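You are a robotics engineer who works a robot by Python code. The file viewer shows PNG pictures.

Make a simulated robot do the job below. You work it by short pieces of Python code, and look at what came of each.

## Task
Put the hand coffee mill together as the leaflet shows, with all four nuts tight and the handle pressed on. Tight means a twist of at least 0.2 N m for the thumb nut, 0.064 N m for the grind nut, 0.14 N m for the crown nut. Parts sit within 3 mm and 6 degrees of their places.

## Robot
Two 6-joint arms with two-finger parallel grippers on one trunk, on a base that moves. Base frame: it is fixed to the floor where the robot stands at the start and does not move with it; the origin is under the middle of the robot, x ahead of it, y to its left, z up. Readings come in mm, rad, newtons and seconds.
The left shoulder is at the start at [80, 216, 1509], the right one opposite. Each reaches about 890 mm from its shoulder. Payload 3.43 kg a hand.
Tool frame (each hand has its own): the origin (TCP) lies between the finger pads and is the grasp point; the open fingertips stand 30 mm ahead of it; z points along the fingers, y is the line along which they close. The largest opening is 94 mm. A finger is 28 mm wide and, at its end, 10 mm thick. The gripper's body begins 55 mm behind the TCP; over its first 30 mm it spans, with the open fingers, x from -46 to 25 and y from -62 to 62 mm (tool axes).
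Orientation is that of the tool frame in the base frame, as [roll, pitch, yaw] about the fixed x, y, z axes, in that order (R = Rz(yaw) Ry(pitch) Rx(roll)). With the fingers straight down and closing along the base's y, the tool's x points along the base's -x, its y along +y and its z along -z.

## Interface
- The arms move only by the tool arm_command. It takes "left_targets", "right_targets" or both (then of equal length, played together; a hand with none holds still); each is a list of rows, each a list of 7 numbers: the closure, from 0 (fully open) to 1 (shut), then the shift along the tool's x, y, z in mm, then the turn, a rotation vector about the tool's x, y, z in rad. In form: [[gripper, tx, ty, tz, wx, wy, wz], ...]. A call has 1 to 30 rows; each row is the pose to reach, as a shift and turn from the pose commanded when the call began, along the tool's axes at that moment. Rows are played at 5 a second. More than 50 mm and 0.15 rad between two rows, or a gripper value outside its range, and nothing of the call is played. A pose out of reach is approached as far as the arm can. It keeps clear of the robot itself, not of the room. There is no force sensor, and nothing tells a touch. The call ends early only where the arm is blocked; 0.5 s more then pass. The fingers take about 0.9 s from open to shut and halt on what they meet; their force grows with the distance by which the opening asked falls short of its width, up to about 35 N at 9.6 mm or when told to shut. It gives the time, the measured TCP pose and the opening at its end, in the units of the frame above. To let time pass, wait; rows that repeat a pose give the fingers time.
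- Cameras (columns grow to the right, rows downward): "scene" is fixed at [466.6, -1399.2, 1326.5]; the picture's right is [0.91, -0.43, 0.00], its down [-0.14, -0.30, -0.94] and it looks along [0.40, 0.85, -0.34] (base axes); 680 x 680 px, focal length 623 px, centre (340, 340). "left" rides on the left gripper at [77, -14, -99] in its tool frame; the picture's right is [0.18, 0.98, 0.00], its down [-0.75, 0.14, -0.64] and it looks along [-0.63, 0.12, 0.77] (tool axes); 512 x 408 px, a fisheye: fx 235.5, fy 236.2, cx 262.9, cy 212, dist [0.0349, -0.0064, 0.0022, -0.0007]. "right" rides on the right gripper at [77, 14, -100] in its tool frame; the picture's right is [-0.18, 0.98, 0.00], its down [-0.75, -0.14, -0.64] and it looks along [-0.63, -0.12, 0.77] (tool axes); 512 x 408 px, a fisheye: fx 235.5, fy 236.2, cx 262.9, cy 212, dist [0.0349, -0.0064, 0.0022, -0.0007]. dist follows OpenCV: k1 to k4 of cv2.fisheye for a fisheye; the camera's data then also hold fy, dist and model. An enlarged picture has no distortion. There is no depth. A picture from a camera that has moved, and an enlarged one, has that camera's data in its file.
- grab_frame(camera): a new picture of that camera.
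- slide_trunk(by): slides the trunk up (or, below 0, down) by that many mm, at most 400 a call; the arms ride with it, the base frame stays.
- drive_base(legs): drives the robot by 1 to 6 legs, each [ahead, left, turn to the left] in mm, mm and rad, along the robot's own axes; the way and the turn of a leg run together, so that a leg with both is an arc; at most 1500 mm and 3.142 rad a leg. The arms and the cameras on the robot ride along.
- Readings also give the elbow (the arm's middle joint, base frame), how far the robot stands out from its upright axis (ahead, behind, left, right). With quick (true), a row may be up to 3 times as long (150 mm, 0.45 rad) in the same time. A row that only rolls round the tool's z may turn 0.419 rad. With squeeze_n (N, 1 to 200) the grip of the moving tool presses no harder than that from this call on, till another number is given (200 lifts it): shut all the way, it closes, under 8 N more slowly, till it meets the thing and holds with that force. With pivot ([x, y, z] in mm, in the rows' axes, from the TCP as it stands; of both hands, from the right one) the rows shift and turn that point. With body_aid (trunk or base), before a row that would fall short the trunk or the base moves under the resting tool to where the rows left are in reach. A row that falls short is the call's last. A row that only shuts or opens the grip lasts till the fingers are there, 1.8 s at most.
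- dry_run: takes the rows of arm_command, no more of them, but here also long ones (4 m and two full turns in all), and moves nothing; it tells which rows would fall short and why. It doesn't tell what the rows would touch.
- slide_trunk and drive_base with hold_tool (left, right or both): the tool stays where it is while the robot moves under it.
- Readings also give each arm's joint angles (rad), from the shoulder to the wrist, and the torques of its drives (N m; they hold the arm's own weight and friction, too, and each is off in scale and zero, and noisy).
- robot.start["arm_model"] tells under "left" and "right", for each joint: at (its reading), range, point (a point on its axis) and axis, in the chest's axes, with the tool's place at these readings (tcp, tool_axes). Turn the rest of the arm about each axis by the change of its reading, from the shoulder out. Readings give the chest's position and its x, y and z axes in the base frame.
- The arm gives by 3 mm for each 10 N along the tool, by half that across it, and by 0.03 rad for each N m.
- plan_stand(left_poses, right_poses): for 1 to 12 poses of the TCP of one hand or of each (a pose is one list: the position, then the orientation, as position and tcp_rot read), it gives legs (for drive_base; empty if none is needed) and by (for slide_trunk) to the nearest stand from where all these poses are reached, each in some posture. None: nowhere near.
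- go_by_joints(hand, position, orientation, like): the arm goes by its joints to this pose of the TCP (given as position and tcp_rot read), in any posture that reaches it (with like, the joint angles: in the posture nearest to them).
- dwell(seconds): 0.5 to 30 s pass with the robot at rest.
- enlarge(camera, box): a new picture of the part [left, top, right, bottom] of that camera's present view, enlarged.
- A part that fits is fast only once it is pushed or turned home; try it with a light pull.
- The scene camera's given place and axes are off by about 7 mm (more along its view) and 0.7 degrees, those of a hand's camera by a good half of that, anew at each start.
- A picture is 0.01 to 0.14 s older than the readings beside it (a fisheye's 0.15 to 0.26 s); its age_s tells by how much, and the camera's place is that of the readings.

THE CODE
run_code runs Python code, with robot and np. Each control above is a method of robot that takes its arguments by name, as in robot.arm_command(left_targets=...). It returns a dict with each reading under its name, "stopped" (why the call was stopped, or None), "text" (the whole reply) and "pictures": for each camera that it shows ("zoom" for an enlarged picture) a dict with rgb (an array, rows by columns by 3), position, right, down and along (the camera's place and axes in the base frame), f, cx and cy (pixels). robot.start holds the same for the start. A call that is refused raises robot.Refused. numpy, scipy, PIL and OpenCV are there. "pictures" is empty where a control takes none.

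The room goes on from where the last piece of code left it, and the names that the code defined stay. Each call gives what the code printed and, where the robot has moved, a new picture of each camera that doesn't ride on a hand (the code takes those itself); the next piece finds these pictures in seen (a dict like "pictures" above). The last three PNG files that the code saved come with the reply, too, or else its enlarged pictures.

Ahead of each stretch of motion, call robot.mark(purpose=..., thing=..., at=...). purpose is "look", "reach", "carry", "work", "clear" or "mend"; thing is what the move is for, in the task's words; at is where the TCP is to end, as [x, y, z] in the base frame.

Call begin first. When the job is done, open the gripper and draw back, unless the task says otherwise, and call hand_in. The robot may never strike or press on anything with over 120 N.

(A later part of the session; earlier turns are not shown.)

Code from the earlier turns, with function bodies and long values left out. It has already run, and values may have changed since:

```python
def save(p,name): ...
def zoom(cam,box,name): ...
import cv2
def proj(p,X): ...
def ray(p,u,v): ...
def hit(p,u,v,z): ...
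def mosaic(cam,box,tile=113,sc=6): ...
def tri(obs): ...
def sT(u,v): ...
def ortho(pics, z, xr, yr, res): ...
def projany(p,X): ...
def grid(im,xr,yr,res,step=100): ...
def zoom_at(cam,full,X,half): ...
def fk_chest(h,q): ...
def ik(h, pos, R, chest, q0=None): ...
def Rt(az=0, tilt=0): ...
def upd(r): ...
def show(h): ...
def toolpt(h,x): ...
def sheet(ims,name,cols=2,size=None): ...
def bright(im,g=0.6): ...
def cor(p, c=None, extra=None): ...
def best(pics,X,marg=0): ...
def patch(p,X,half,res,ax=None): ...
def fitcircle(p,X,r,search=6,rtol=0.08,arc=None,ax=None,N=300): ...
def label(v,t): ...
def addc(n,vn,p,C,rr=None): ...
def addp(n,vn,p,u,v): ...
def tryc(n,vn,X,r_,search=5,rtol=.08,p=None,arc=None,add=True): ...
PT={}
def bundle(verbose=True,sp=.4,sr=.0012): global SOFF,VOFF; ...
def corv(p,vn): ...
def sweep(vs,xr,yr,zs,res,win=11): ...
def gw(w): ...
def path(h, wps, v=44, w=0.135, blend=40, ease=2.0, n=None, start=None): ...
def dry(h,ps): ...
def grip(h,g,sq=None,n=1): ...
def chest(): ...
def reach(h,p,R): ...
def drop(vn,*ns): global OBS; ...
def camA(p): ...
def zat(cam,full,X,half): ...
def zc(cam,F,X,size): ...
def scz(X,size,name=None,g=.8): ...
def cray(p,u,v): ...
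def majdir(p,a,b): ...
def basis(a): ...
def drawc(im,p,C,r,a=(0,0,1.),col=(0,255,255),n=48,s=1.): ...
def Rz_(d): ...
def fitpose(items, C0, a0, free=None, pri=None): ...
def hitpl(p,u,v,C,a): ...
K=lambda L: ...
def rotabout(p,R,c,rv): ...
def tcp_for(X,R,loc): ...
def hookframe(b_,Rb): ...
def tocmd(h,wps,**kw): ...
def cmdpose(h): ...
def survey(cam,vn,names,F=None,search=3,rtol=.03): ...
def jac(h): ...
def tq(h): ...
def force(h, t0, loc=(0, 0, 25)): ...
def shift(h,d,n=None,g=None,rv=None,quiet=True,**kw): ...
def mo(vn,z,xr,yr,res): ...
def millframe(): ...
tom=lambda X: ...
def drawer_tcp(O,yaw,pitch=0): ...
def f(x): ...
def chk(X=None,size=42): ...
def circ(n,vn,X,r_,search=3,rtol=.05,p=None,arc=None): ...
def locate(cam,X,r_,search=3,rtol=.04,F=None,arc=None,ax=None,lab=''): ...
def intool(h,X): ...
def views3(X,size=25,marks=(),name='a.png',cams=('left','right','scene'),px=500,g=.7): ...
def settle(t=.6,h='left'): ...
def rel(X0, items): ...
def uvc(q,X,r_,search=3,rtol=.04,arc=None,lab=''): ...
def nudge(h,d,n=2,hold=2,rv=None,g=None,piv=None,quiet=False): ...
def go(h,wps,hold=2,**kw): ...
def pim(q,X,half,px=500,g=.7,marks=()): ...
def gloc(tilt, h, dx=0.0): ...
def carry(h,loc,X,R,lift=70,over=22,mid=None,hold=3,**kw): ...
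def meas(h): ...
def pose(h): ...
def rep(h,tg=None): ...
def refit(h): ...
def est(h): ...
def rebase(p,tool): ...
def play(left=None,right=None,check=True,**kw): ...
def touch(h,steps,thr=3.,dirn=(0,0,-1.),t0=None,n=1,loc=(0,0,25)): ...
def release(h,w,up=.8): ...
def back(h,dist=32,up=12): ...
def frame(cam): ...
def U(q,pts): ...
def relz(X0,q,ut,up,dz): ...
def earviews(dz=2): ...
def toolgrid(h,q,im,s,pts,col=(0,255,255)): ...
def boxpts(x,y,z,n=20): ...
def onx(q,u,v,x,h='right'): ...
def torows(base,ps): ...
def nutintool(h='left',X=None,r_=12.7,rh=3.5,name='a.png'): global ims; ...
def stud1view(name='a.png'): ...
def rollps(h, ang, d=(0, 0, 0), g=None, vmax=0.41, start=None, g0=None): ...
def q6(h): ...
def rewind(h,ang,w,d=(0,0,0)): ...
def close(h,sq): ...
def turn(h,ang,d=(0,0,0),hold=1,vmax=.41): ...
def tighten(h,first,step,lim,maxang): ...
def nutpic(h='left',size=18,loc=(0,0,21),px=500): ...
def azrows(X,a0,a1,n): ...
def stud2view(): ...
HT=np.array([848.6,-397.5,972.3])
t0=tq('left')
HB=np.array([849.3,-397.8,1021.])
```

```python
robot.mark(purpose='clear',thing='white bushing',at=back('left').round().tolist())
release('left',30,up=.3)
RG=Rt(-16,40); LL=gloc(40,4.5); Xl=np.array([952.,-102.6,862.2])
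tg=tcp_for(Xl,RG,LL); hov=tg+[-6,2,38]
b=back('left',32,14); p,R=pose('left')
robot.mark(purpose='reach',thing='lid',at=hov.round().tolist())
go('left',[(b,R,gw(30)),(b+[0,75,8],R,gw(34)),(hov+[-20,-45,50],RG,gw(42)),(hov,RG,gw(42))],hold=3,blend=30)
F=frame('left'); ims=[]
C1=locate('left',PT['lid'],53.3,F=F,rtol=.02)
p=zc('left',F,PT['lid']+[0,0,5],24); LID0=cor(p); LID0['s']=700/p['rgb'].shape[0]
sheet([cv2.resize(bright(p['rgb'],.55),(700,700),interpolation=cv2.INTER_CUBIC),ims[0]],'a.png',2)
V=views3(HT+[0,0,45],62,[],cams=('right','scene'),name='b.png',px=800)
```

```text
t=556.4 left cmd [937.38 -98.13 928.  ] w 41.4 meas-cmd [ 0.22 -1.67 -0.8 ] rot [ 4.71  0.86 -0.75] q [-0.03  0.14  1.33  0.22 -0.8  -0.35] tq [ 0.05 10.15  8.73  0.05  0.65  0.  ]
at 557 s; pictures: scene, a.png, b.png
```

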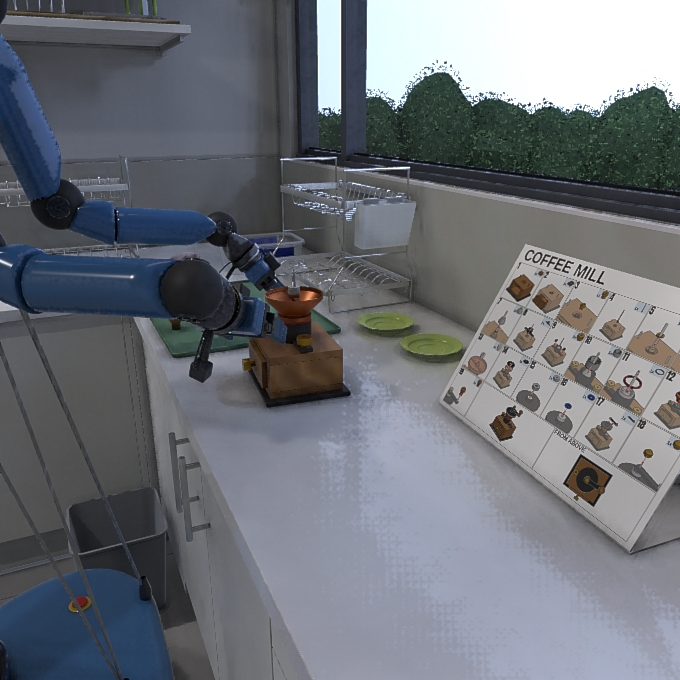

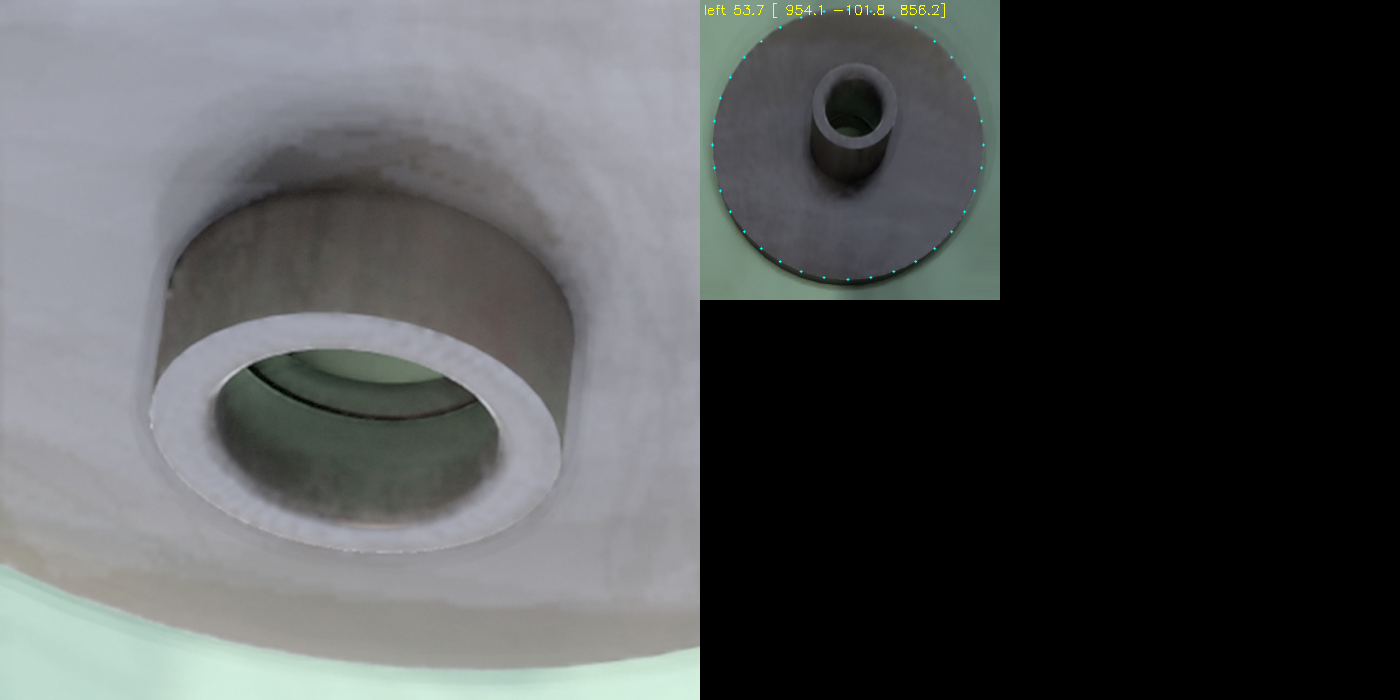

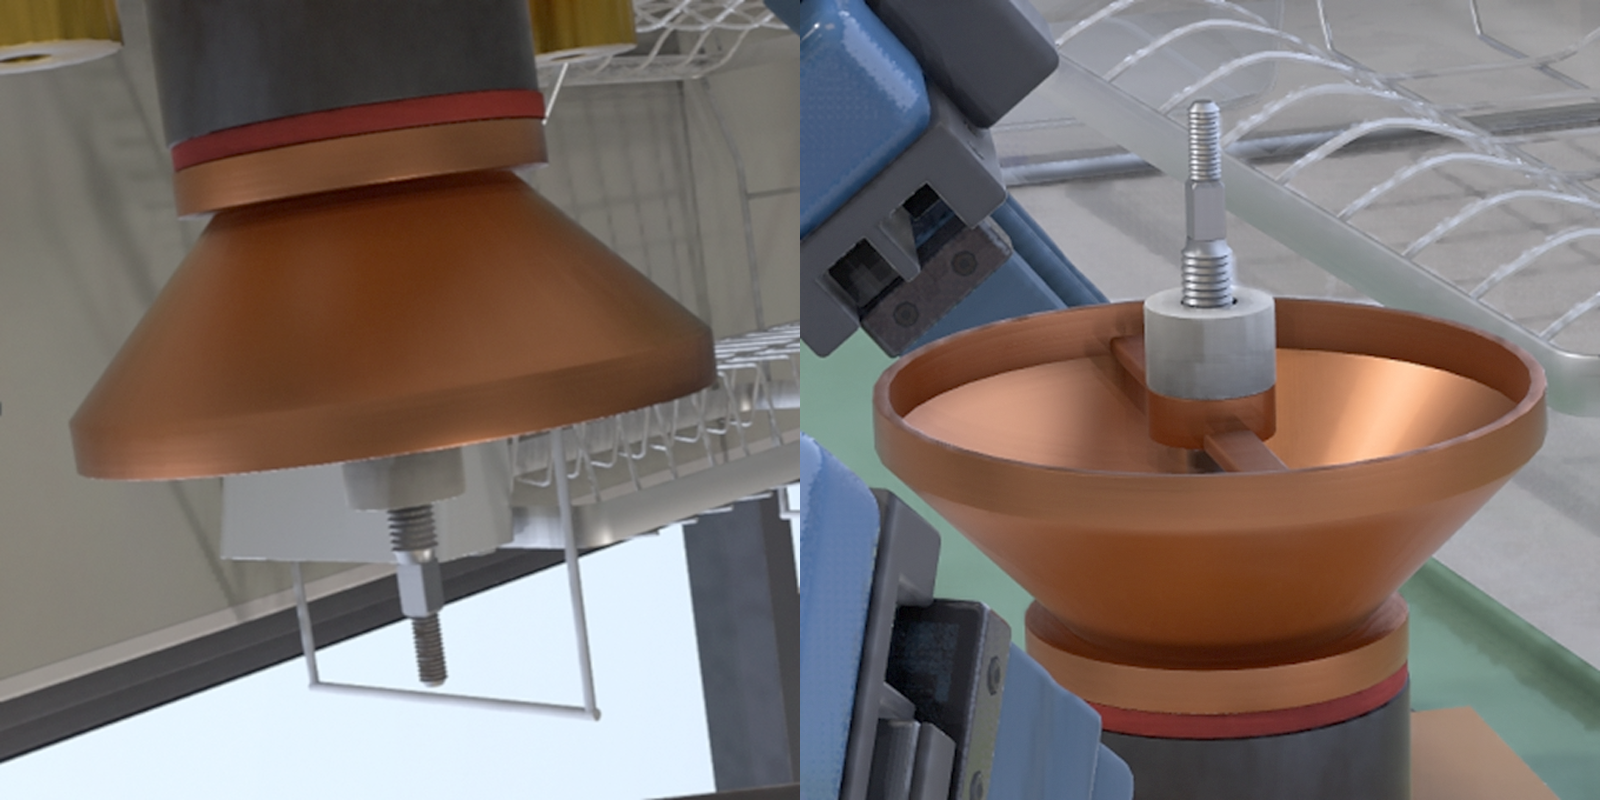

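```python
C,a,fr=fitpose([(LID0,'h','r',U(LID0,[(152,418),(562,465),(330,312),(385,552),(200,341),(490,368),(220,508),(510,522)])),(LID0,'h','ri',U(LID0,[(210,415),(504,445),(340,349),(380,526),(430,366),(250,364)])),(LID0,0,'r',U(LID0,[(350,188),(250,203),(190,245),(470,218),(550,275)]))],C1,[0,0,1.],free=dict(h=10,r=15,ri=10.6),pri=lambda C,a,fr:[(C[2]-856.2)*3,a[0]*100,a[1]*100,(C[0]-C1[0]),(C[1]-C1[1])])
LL=gloc(40,5); Xl=np.array([953.2,-102.3,856.2+2.2+5]); tg=tcp_for(Xl,RG,LL)
robot.mark(purpose='reach',thing='lid',at=tg.round().tolist())
go('left',[(tg+[-1,0,15],RG,gw(42)),(tg,RG,gw(41))],v=22,hold=1)
close('left',25); settle(.5)
F=frame('left'); p=zc('left',F,Xl,28); LID1=cor(p); im=cv2.resize(bright(p['rgb'],.6),(700,700),interpolation=cv2.INTER_CUBIC); s=700/p['rgb'].shape[0]
for z,r_ in[(856.2,fr['r']),(856.2+fr['h'],fr['r'])]: drawc(im,LID1,[953.4,-102.2,z],r_,s=s,n=40)
sheet([im],'b.png',1); LL=intool('left',[953.4,-102.2,853.7]); print(LL)
RP=Rt(-16,40); TP=np.array([849.3,-398.3,1063.6])
p,R=pose('left'); top=tcp_for(TP+[0,0,12],RP,LL); tg=tcp_for(TP+[0,0,-22],RP,LL)
robot.mark(purpose='carry',thing='lid',at=tg.round().tolist())
go('left',[(p+[-3,0,70],R),([895,-215,1095],R),(top+[6,45,8],RP),(top,RP),(tg,RP)],blend=16,hold=4,v=40)
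V=views3(HB+[0,0,18],30,[],px=600)
```

```text
C [ 954.17 -101.84  856.21] axis [-0.0, -0.001, 1.0] az -107.9 el 90.0 {'h': 9.6, 'r': 15.0, 'ri': 11.1} rms 0.19
t=557.9 left cmd [944.49 -99.8  890.7 ] w 41.4 meas-cmd [0.11 0.2  0.2 ] rot [ 3.24  1.28 -1.03] q [-0.03  0.2   1.13  0.26 -0.66 -0.4 ] tq [-0.06 11.44  8.2   0.04  0.78  0.07]
t=559.9 left cmd [944.49 -99.8  890.7 ] w 28.7 meas-cmd [-0.29  0.3  -0.  ] rot [ 3.24  1.28 -1.03] q [-0.02  0.2   1.13  0.26 -0.66 -0.41] tq [ 0.2  11.29  8.17  0.17  0.75  0.01]
[16.72  0.15 34.27]
t=564.7 left cmd [ 840.39 -395.9  1078.6 ] w 28.7 meas-cmd [ 2.11 -0.8  -1.6 ] rot [ 3.24  1.28 -1.03] q [-0.79  0.24  1.67 -0.34 -1.29  0.5 ] tq [ 0.53 12.38  8.64 -0.42  0.71 -0.04]
at 565 s; pictures: scene, b.png, a.png
```

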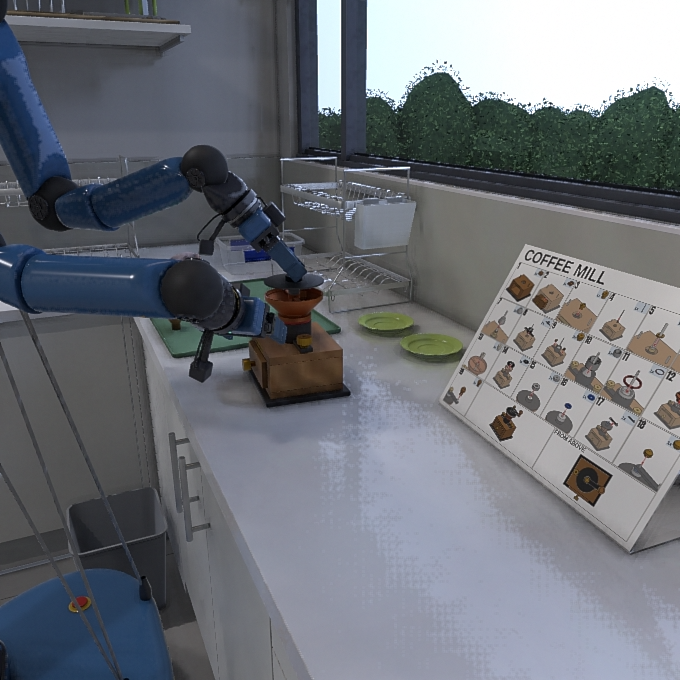

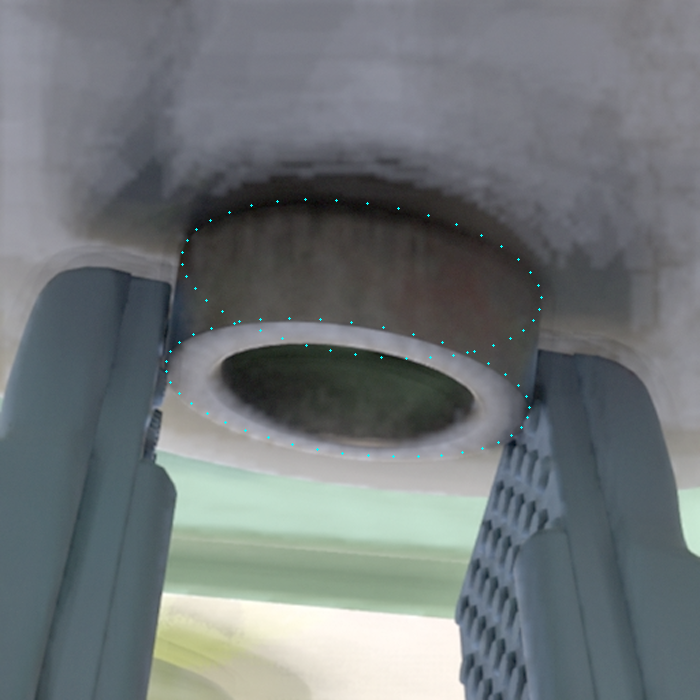

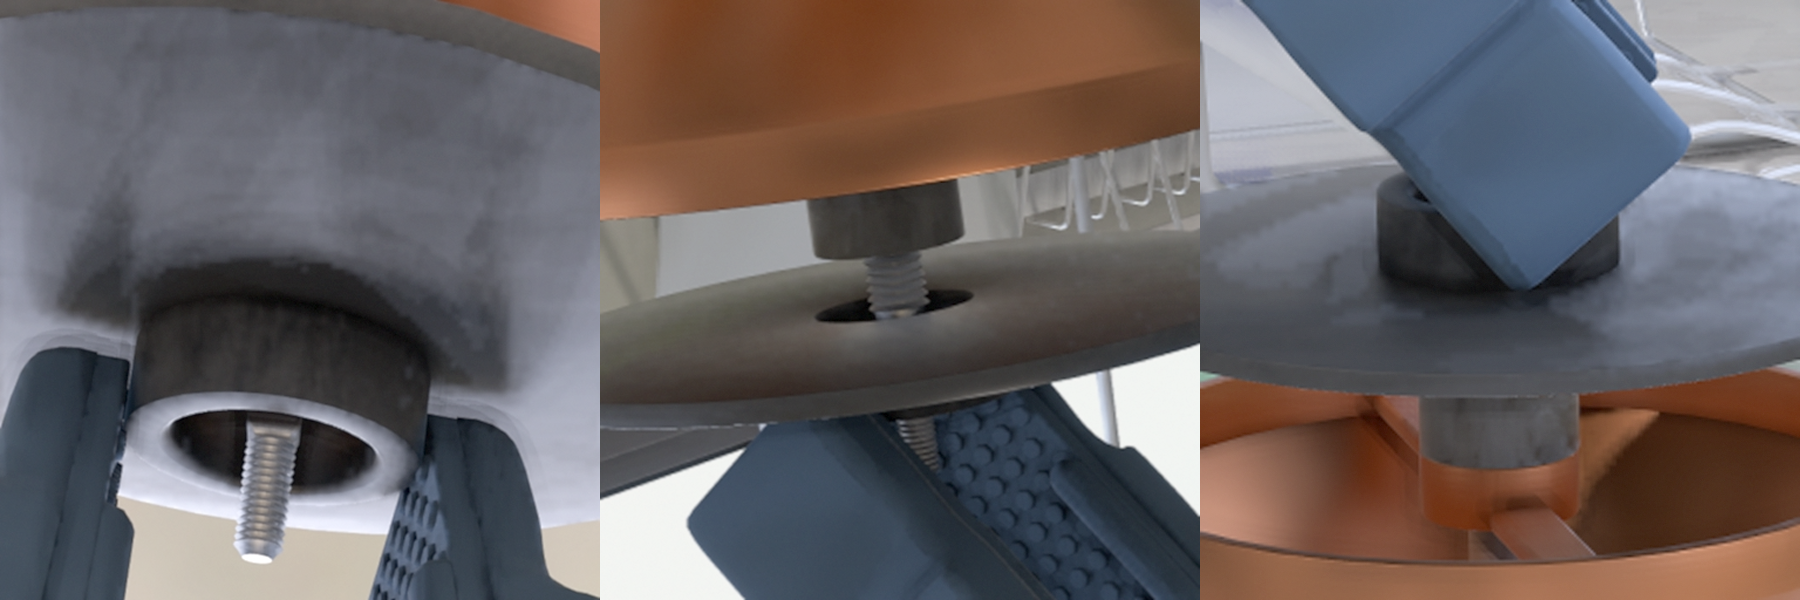

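```python
t0=tq('left')
shift('left',[-.2,0,-7.2],n=2)
hitq=touch('left',[2.5,3],thr=2.5,t0=t0)
V=views3(HB+[0,0,12],30,[],px=600)
```

```text
step 2.5 cmd [ 840.19 -395.9  1068.9 ] dev [ 0.31 -1.1  -0.3 ] F [ 0.29 -0.1   3.2 ]
at 567 s; pictures: scene, a.png
```

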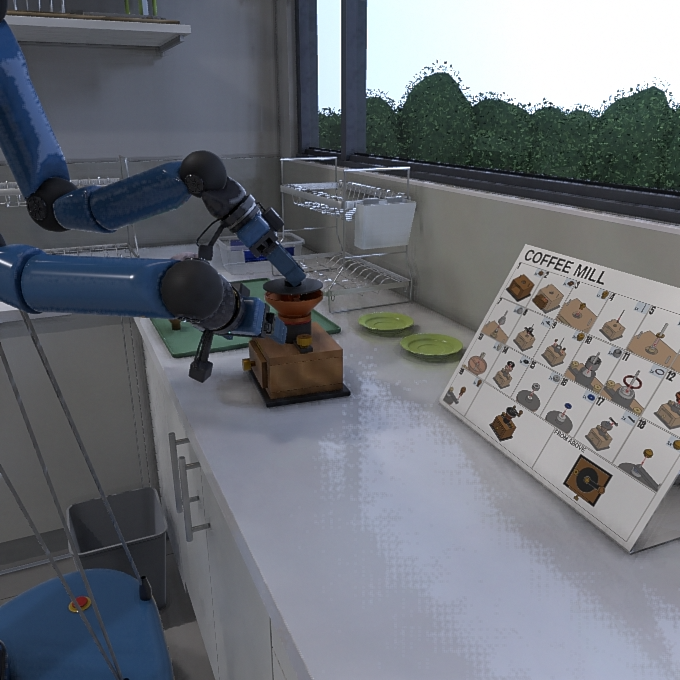

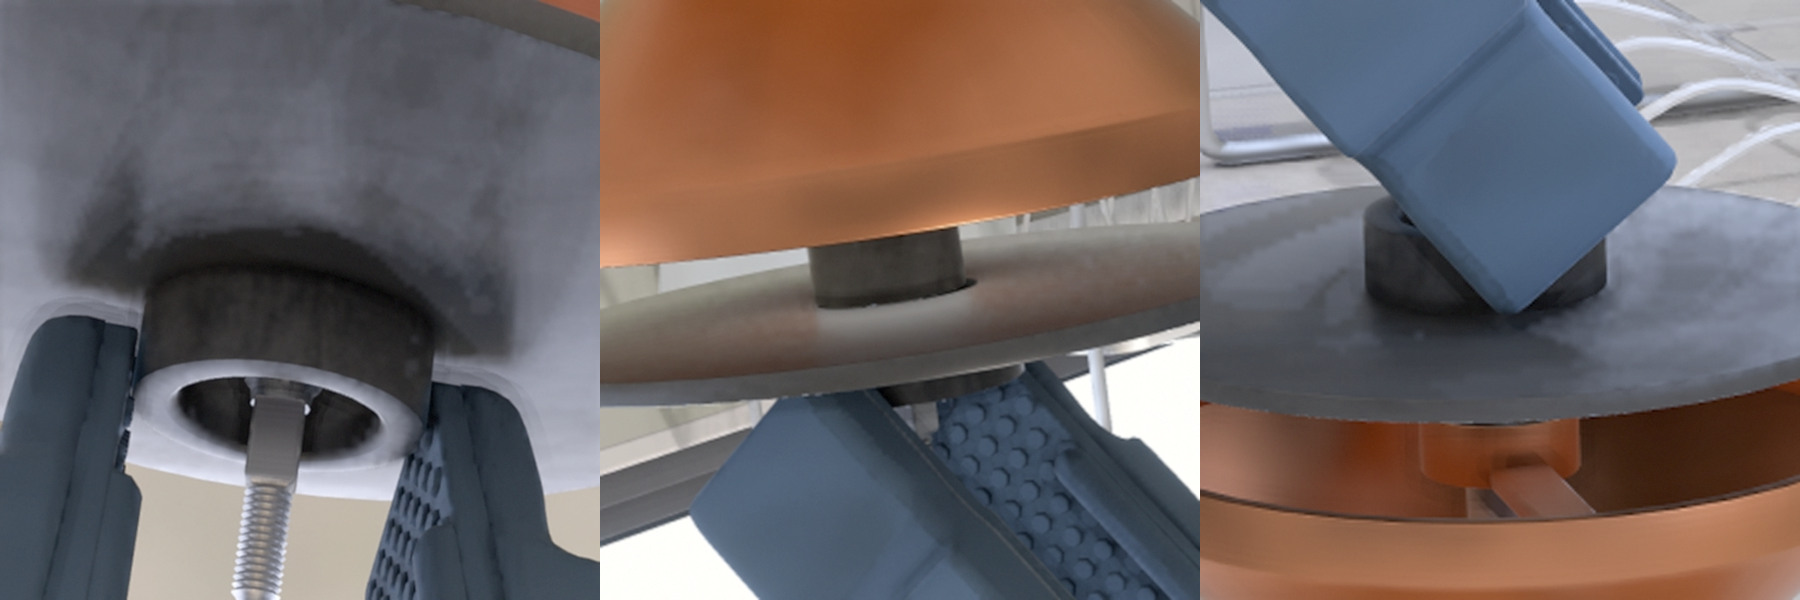

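```python
nudge('left',[1.2,0,0],n=1,hold=1); print(force('left',t0))
V=views3(HB+[0,0,12],30,[],px=600)
```

```text
t=567.7 left cmd [ 841.39 -395.9  1068.9 ] w 28.7 meas-cmd [-0.79 -0.7  -0.3 ] rot [-0.08 -1.92 -2.96] q [-0.79  0.23  1.66 -0.34 -1.27  0.51] tq [ 1.    9.95  7.49 -0.29  0.3  -0.06]
[-0.34 -0.49  3.25]
at 568 s; pictures: scene, a.png
```

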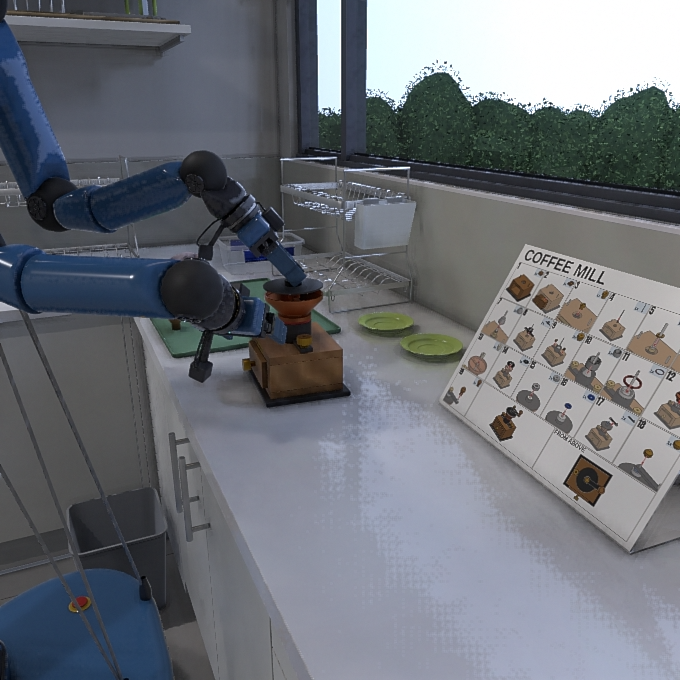

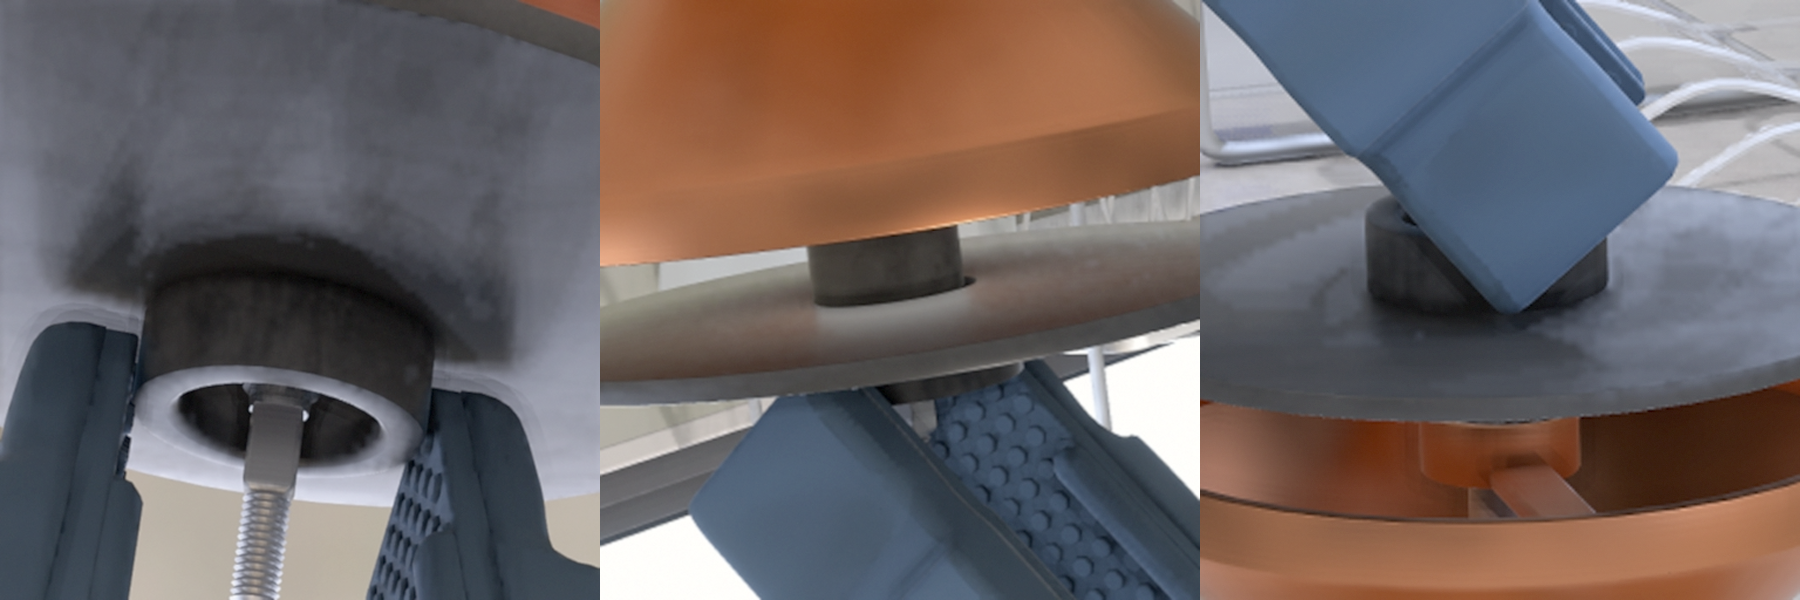

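```python
nudge('left',[.2,0,1.3],n=1,hold=1); print(force('left',t0))
V=views3(HB+[0,0,12],30,[],px=600,cams=('right','scene'))
```

```text
t=568.7 left cmd [ 841.59 -395.9  1070.2 ] w 28.7 meas-cmd [-0.49 -0.8   0.7 ] rot [ 4.43 -0.11 -1.75] q [-0.79  0.23  1.65 -0.34 -1.27  0.51] tq [ 0.73 12.48  8.39 -0.37  0.64 -0.04]
[-0.21  0.03  0.54]
at 569 s; pictures: scene, a.png
```

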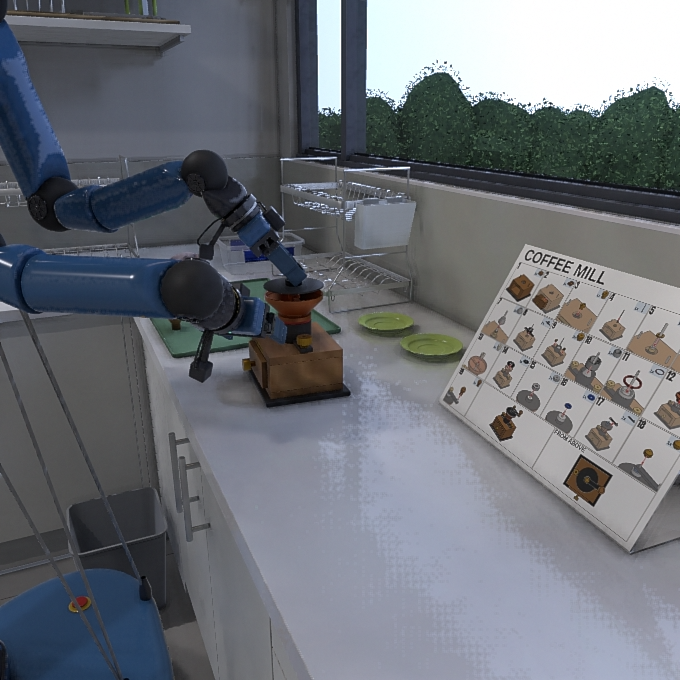

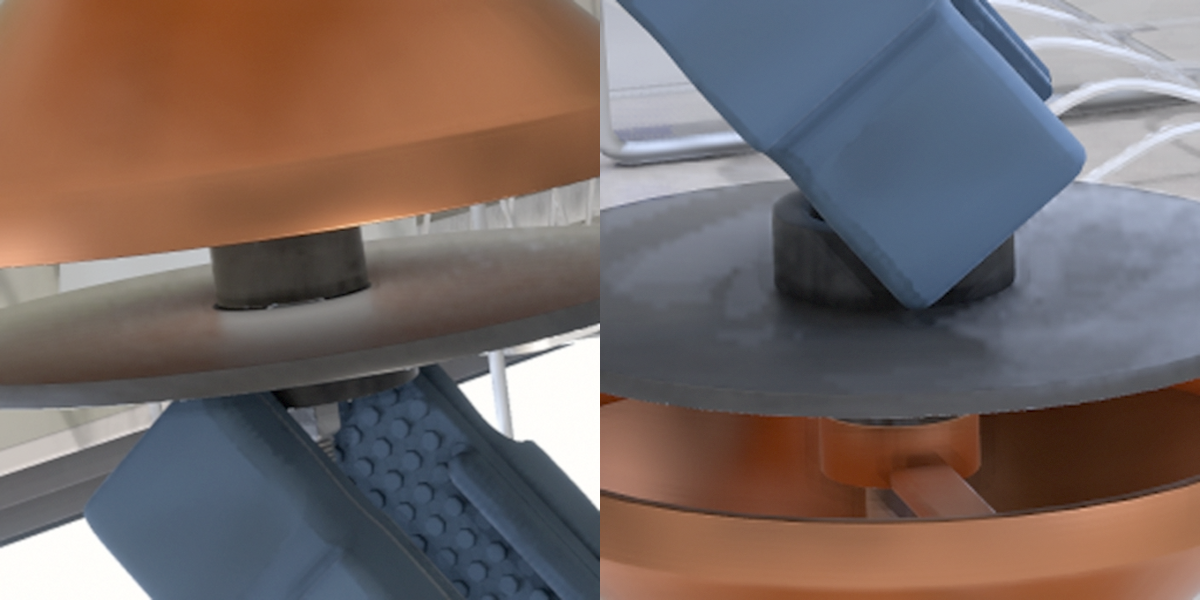

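```python
hitq=touch('left',[2.5,3,6,1.8,1.2],thr=3,t0=t0)
V=views3(HB+[0,0,8],58,[],px=660)
```

```text
step 2.5 cmd [ 841.59 -395.9  1067.7 ] dev [-0.49 -0.3   2.8 ] F [ 0.19 -0.74  3.82]
at 570 s; pictures: scene, a.png
```

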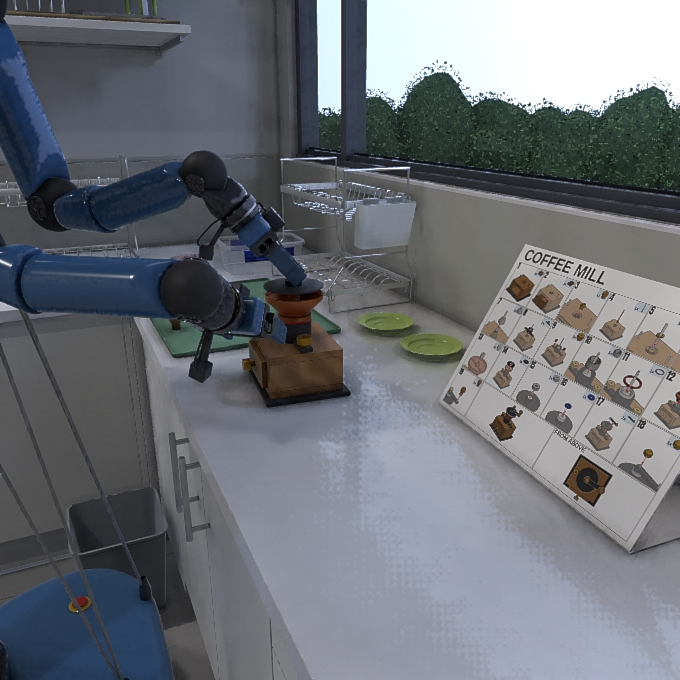

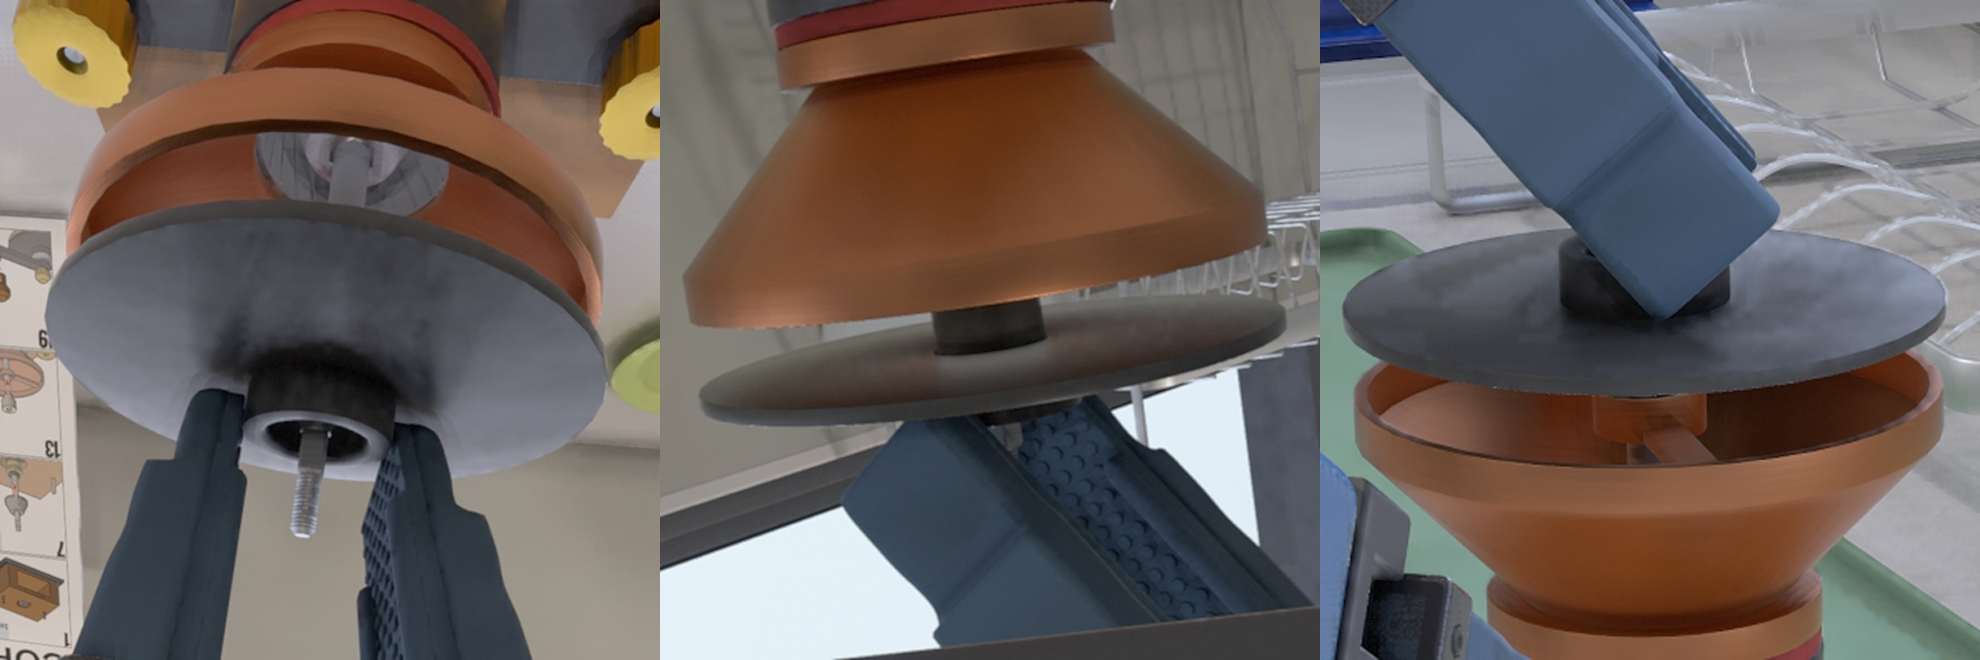

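```python
V=views3(np.array([849.3,-397.8,1040]),17,[],px=660,g=.5)
```

```text
at 570 s; pictures: a.png
```

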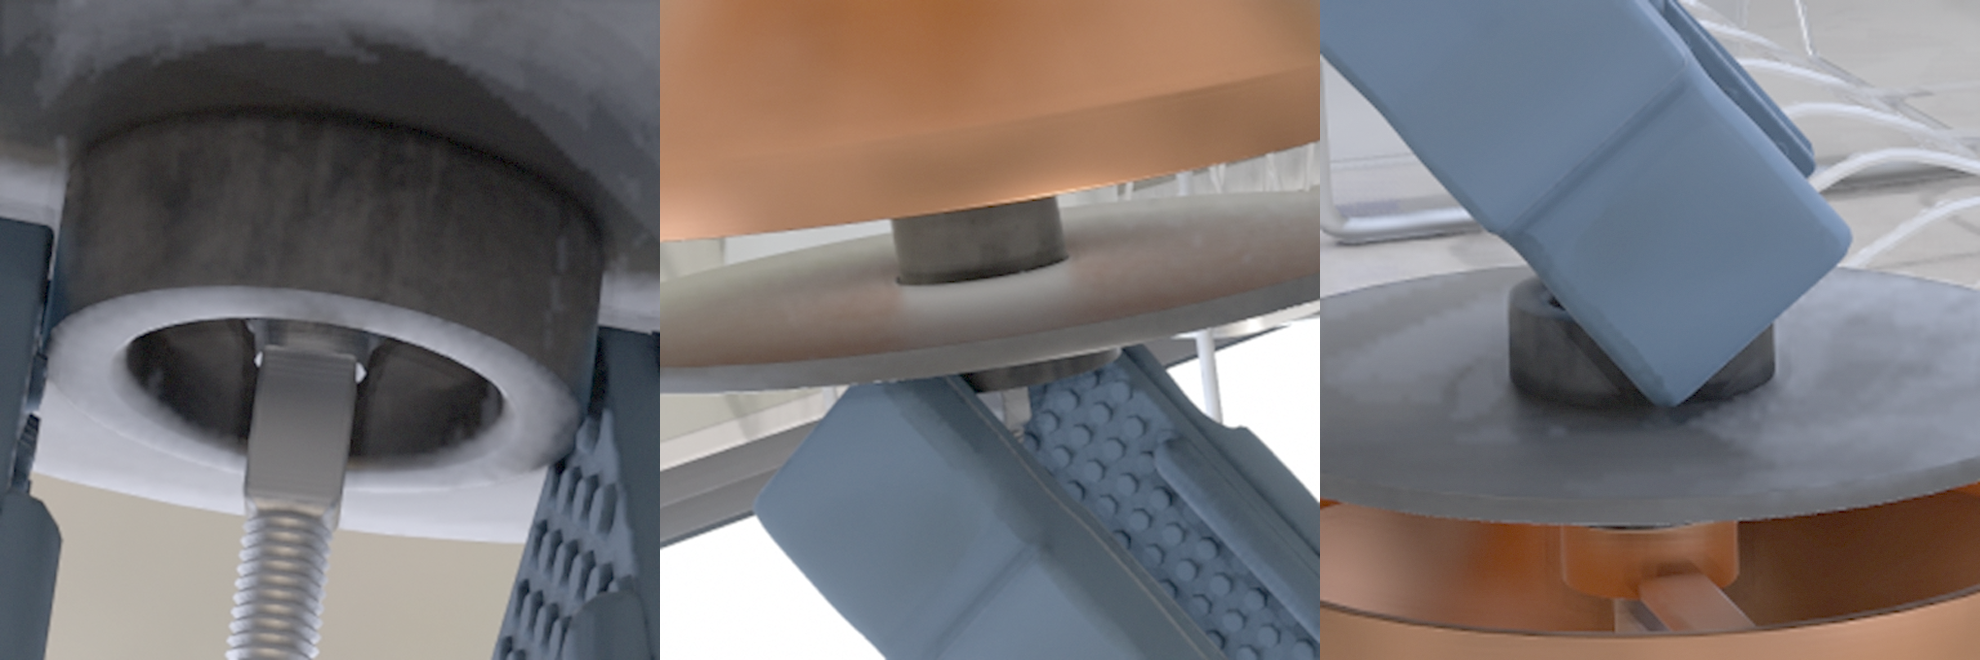

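```python
nudge('left',[-.25,-.65,2.2],n=1,hold=0)
hitq=touch('left',[2.2],thr=2.5,t0=t0)
V=views3(np.array([849.3,-397.8,1040]),17,[],px=660,g=.5)
```

```text
t=570.6 left cmd [ 841.34 -396.55 1069.9 ] w 28.7 meas-cmd [-0.04  0.15  0.7 ] rot [ 1.67 -1.38 -1.67] q [-0.79  0.23  1.66 -0.34 -1.27  0.51] tq [ 0.61 11.26  8.37 -0.3   0.67  0.06]
  step 2.2 cmd [ 841.34 -396.55 1067.7 ] dev [ 1.26  0.15 -1.9 ] F [-0.59  0.18  0.68]
at 572 s; pictures: scene, a.png
```

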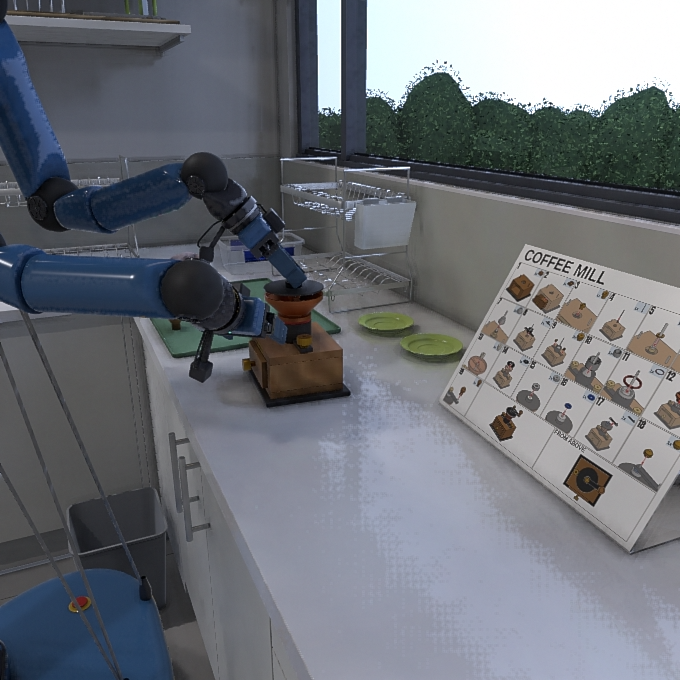

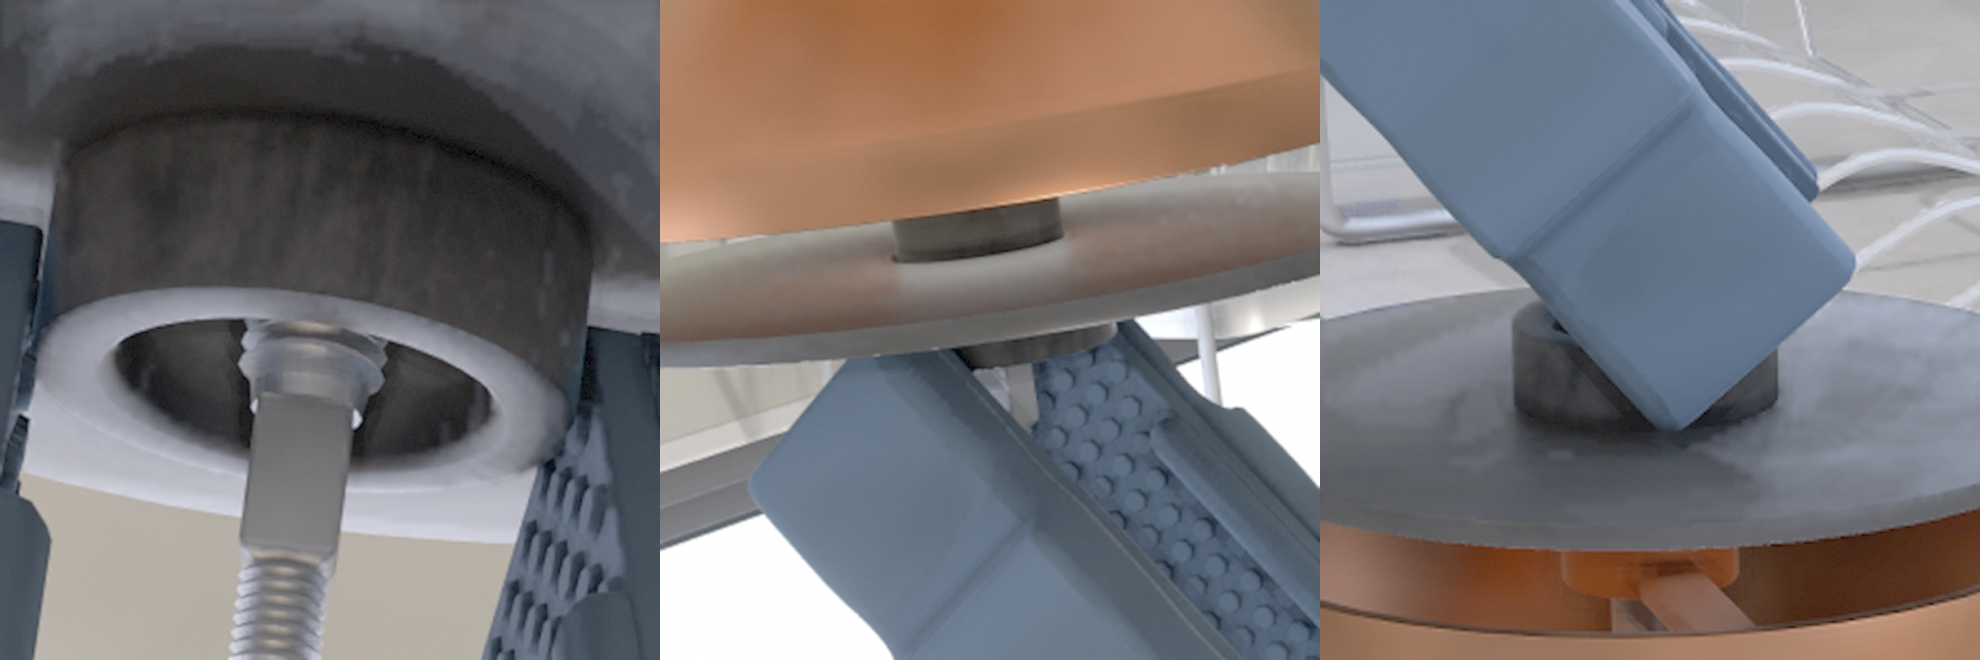

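```python
shift('left',[-.2,.1,-8],n=3); print(force('left',t0))
hitq=touch('left',[2,1.3,1.],thr=2.5,t0=t0)
V=views3(HB+[0,0,8],58,[],px=660)
```

```text
[0.17 0.52 0.67]
  step 2 cmd [ 841.14 -396.45 1057.7 ] dev [-0.24 -0.75 -0.9 ] F [-0.4   0.27  0.66]
  step 1.3 cmd [ 841.14 -396.45 1056.4 ] dev [-0.04 -0.25  1.3 ] F [-0.19  0.32  1.07]
  step 1.0 cmd [ 841.14 -396.45 1055.4 ] dev [-0.54  0.15  2.2 ] F [ 1.67 -0.7   0.06]
at 575 s; pictures: scene, a.png
```

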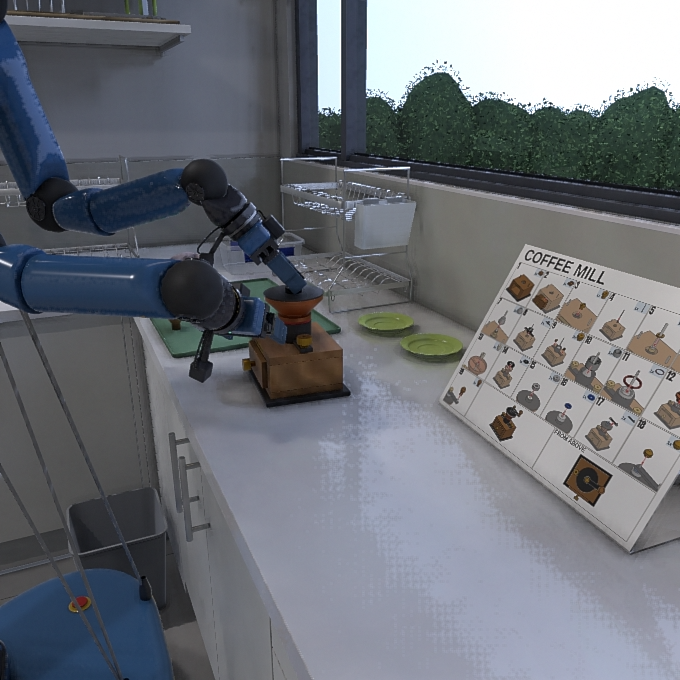

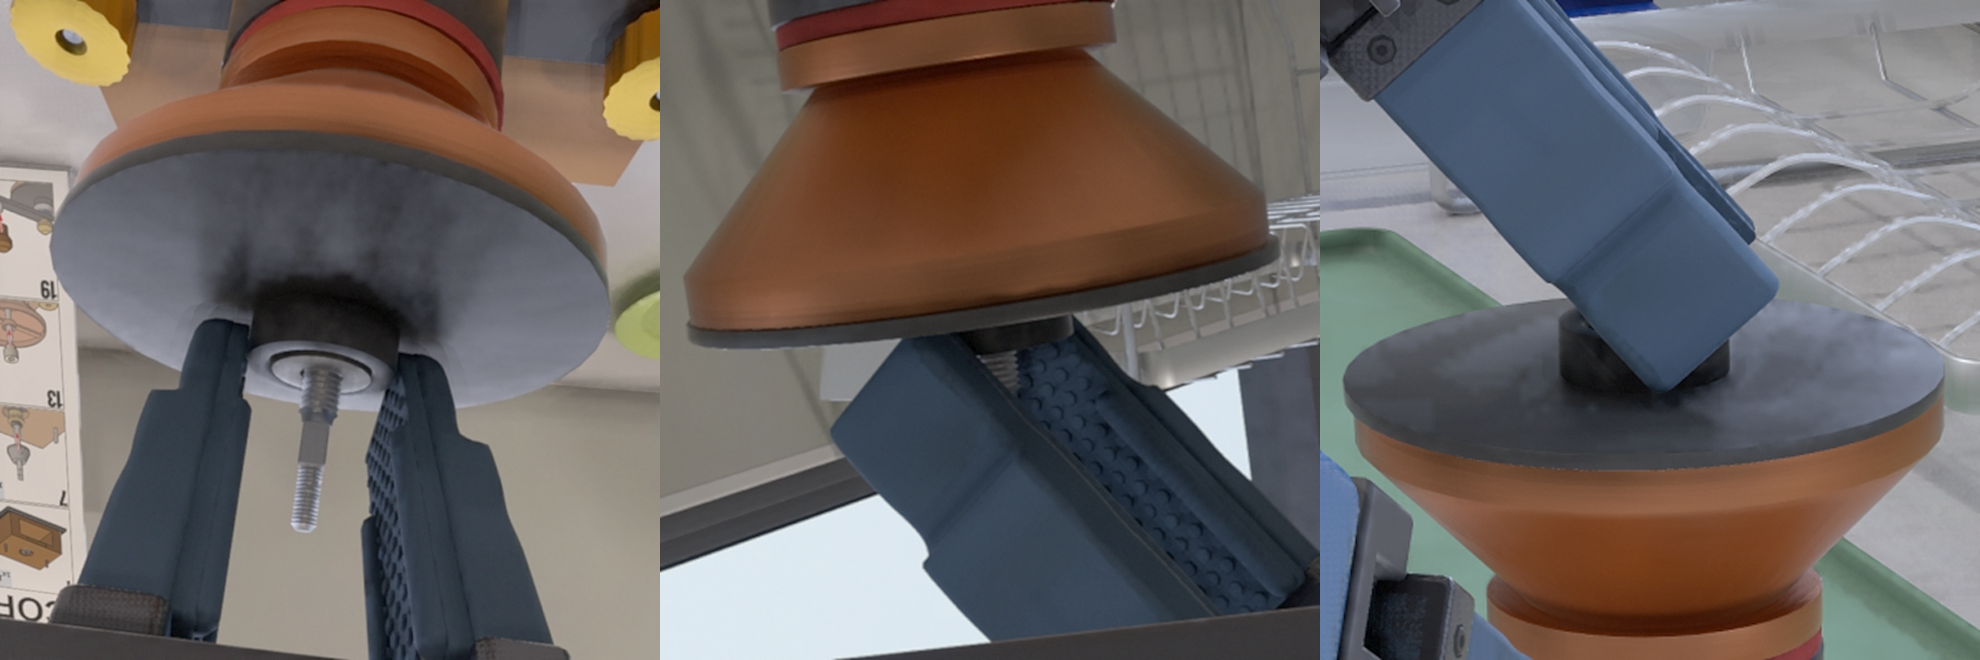

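```python
robot.mark(purpose='clear',thing='lid',at=back('left').round().tolist())
release('left',40,up=1.)
RG=Rt(90,0); GN=np.array([785.,58,865.])
hov=np.array([785,58,886.5+40]); b=back('left',32,16); p,R=pose('left')
robot.mark(purpose='reach',thing='grind nut',at=hov.round().tolist())
go('left',[(b,R,gw(40)),(b+[-3,80,0],Rt(-2,35),gw(42)),([795,-90,1010],Rt(52,14),gw(44)),(hov+[0,-30,35],Rt(84,1),gw(44)),(hov,RG,gw(44))],hold=3,w=.14,blend=30)
F=frame('left'); ims=[]
C1=locate('left',GN,15,F=F,rtol=.08,search=4); C2=locate('left',C1,4.5,F=F,rtol=.15)
p=zc('left',F,GN-[0,0,4],24); GN0=cor(p); GN0['s']=600/p['rgb'].shape[0]
sheet([cv2.resize(bright(p['rgb'],.8),(600,600),interpolation=cv2.INTER_CUBIC),np.vstack(ims)],'a.png',2)
V=views3(HB+[0,0,22],28,[],cams=('right','scene'),name='b.png',px=700)
```

```text
t=580.4 left cmd [785.   58.  926.5] w 43.7 meas-cmd [-0.1 -0.8 -0.8] rot [5.  1.6 2.8] q [ 0.29  0.09  1.53 -0.   -1.62  1.29] tq [ 0.05  8.6   8.4  -0.1   0.03 -0.01]
at 581 s; pictures: scene, a.png, b.png
```

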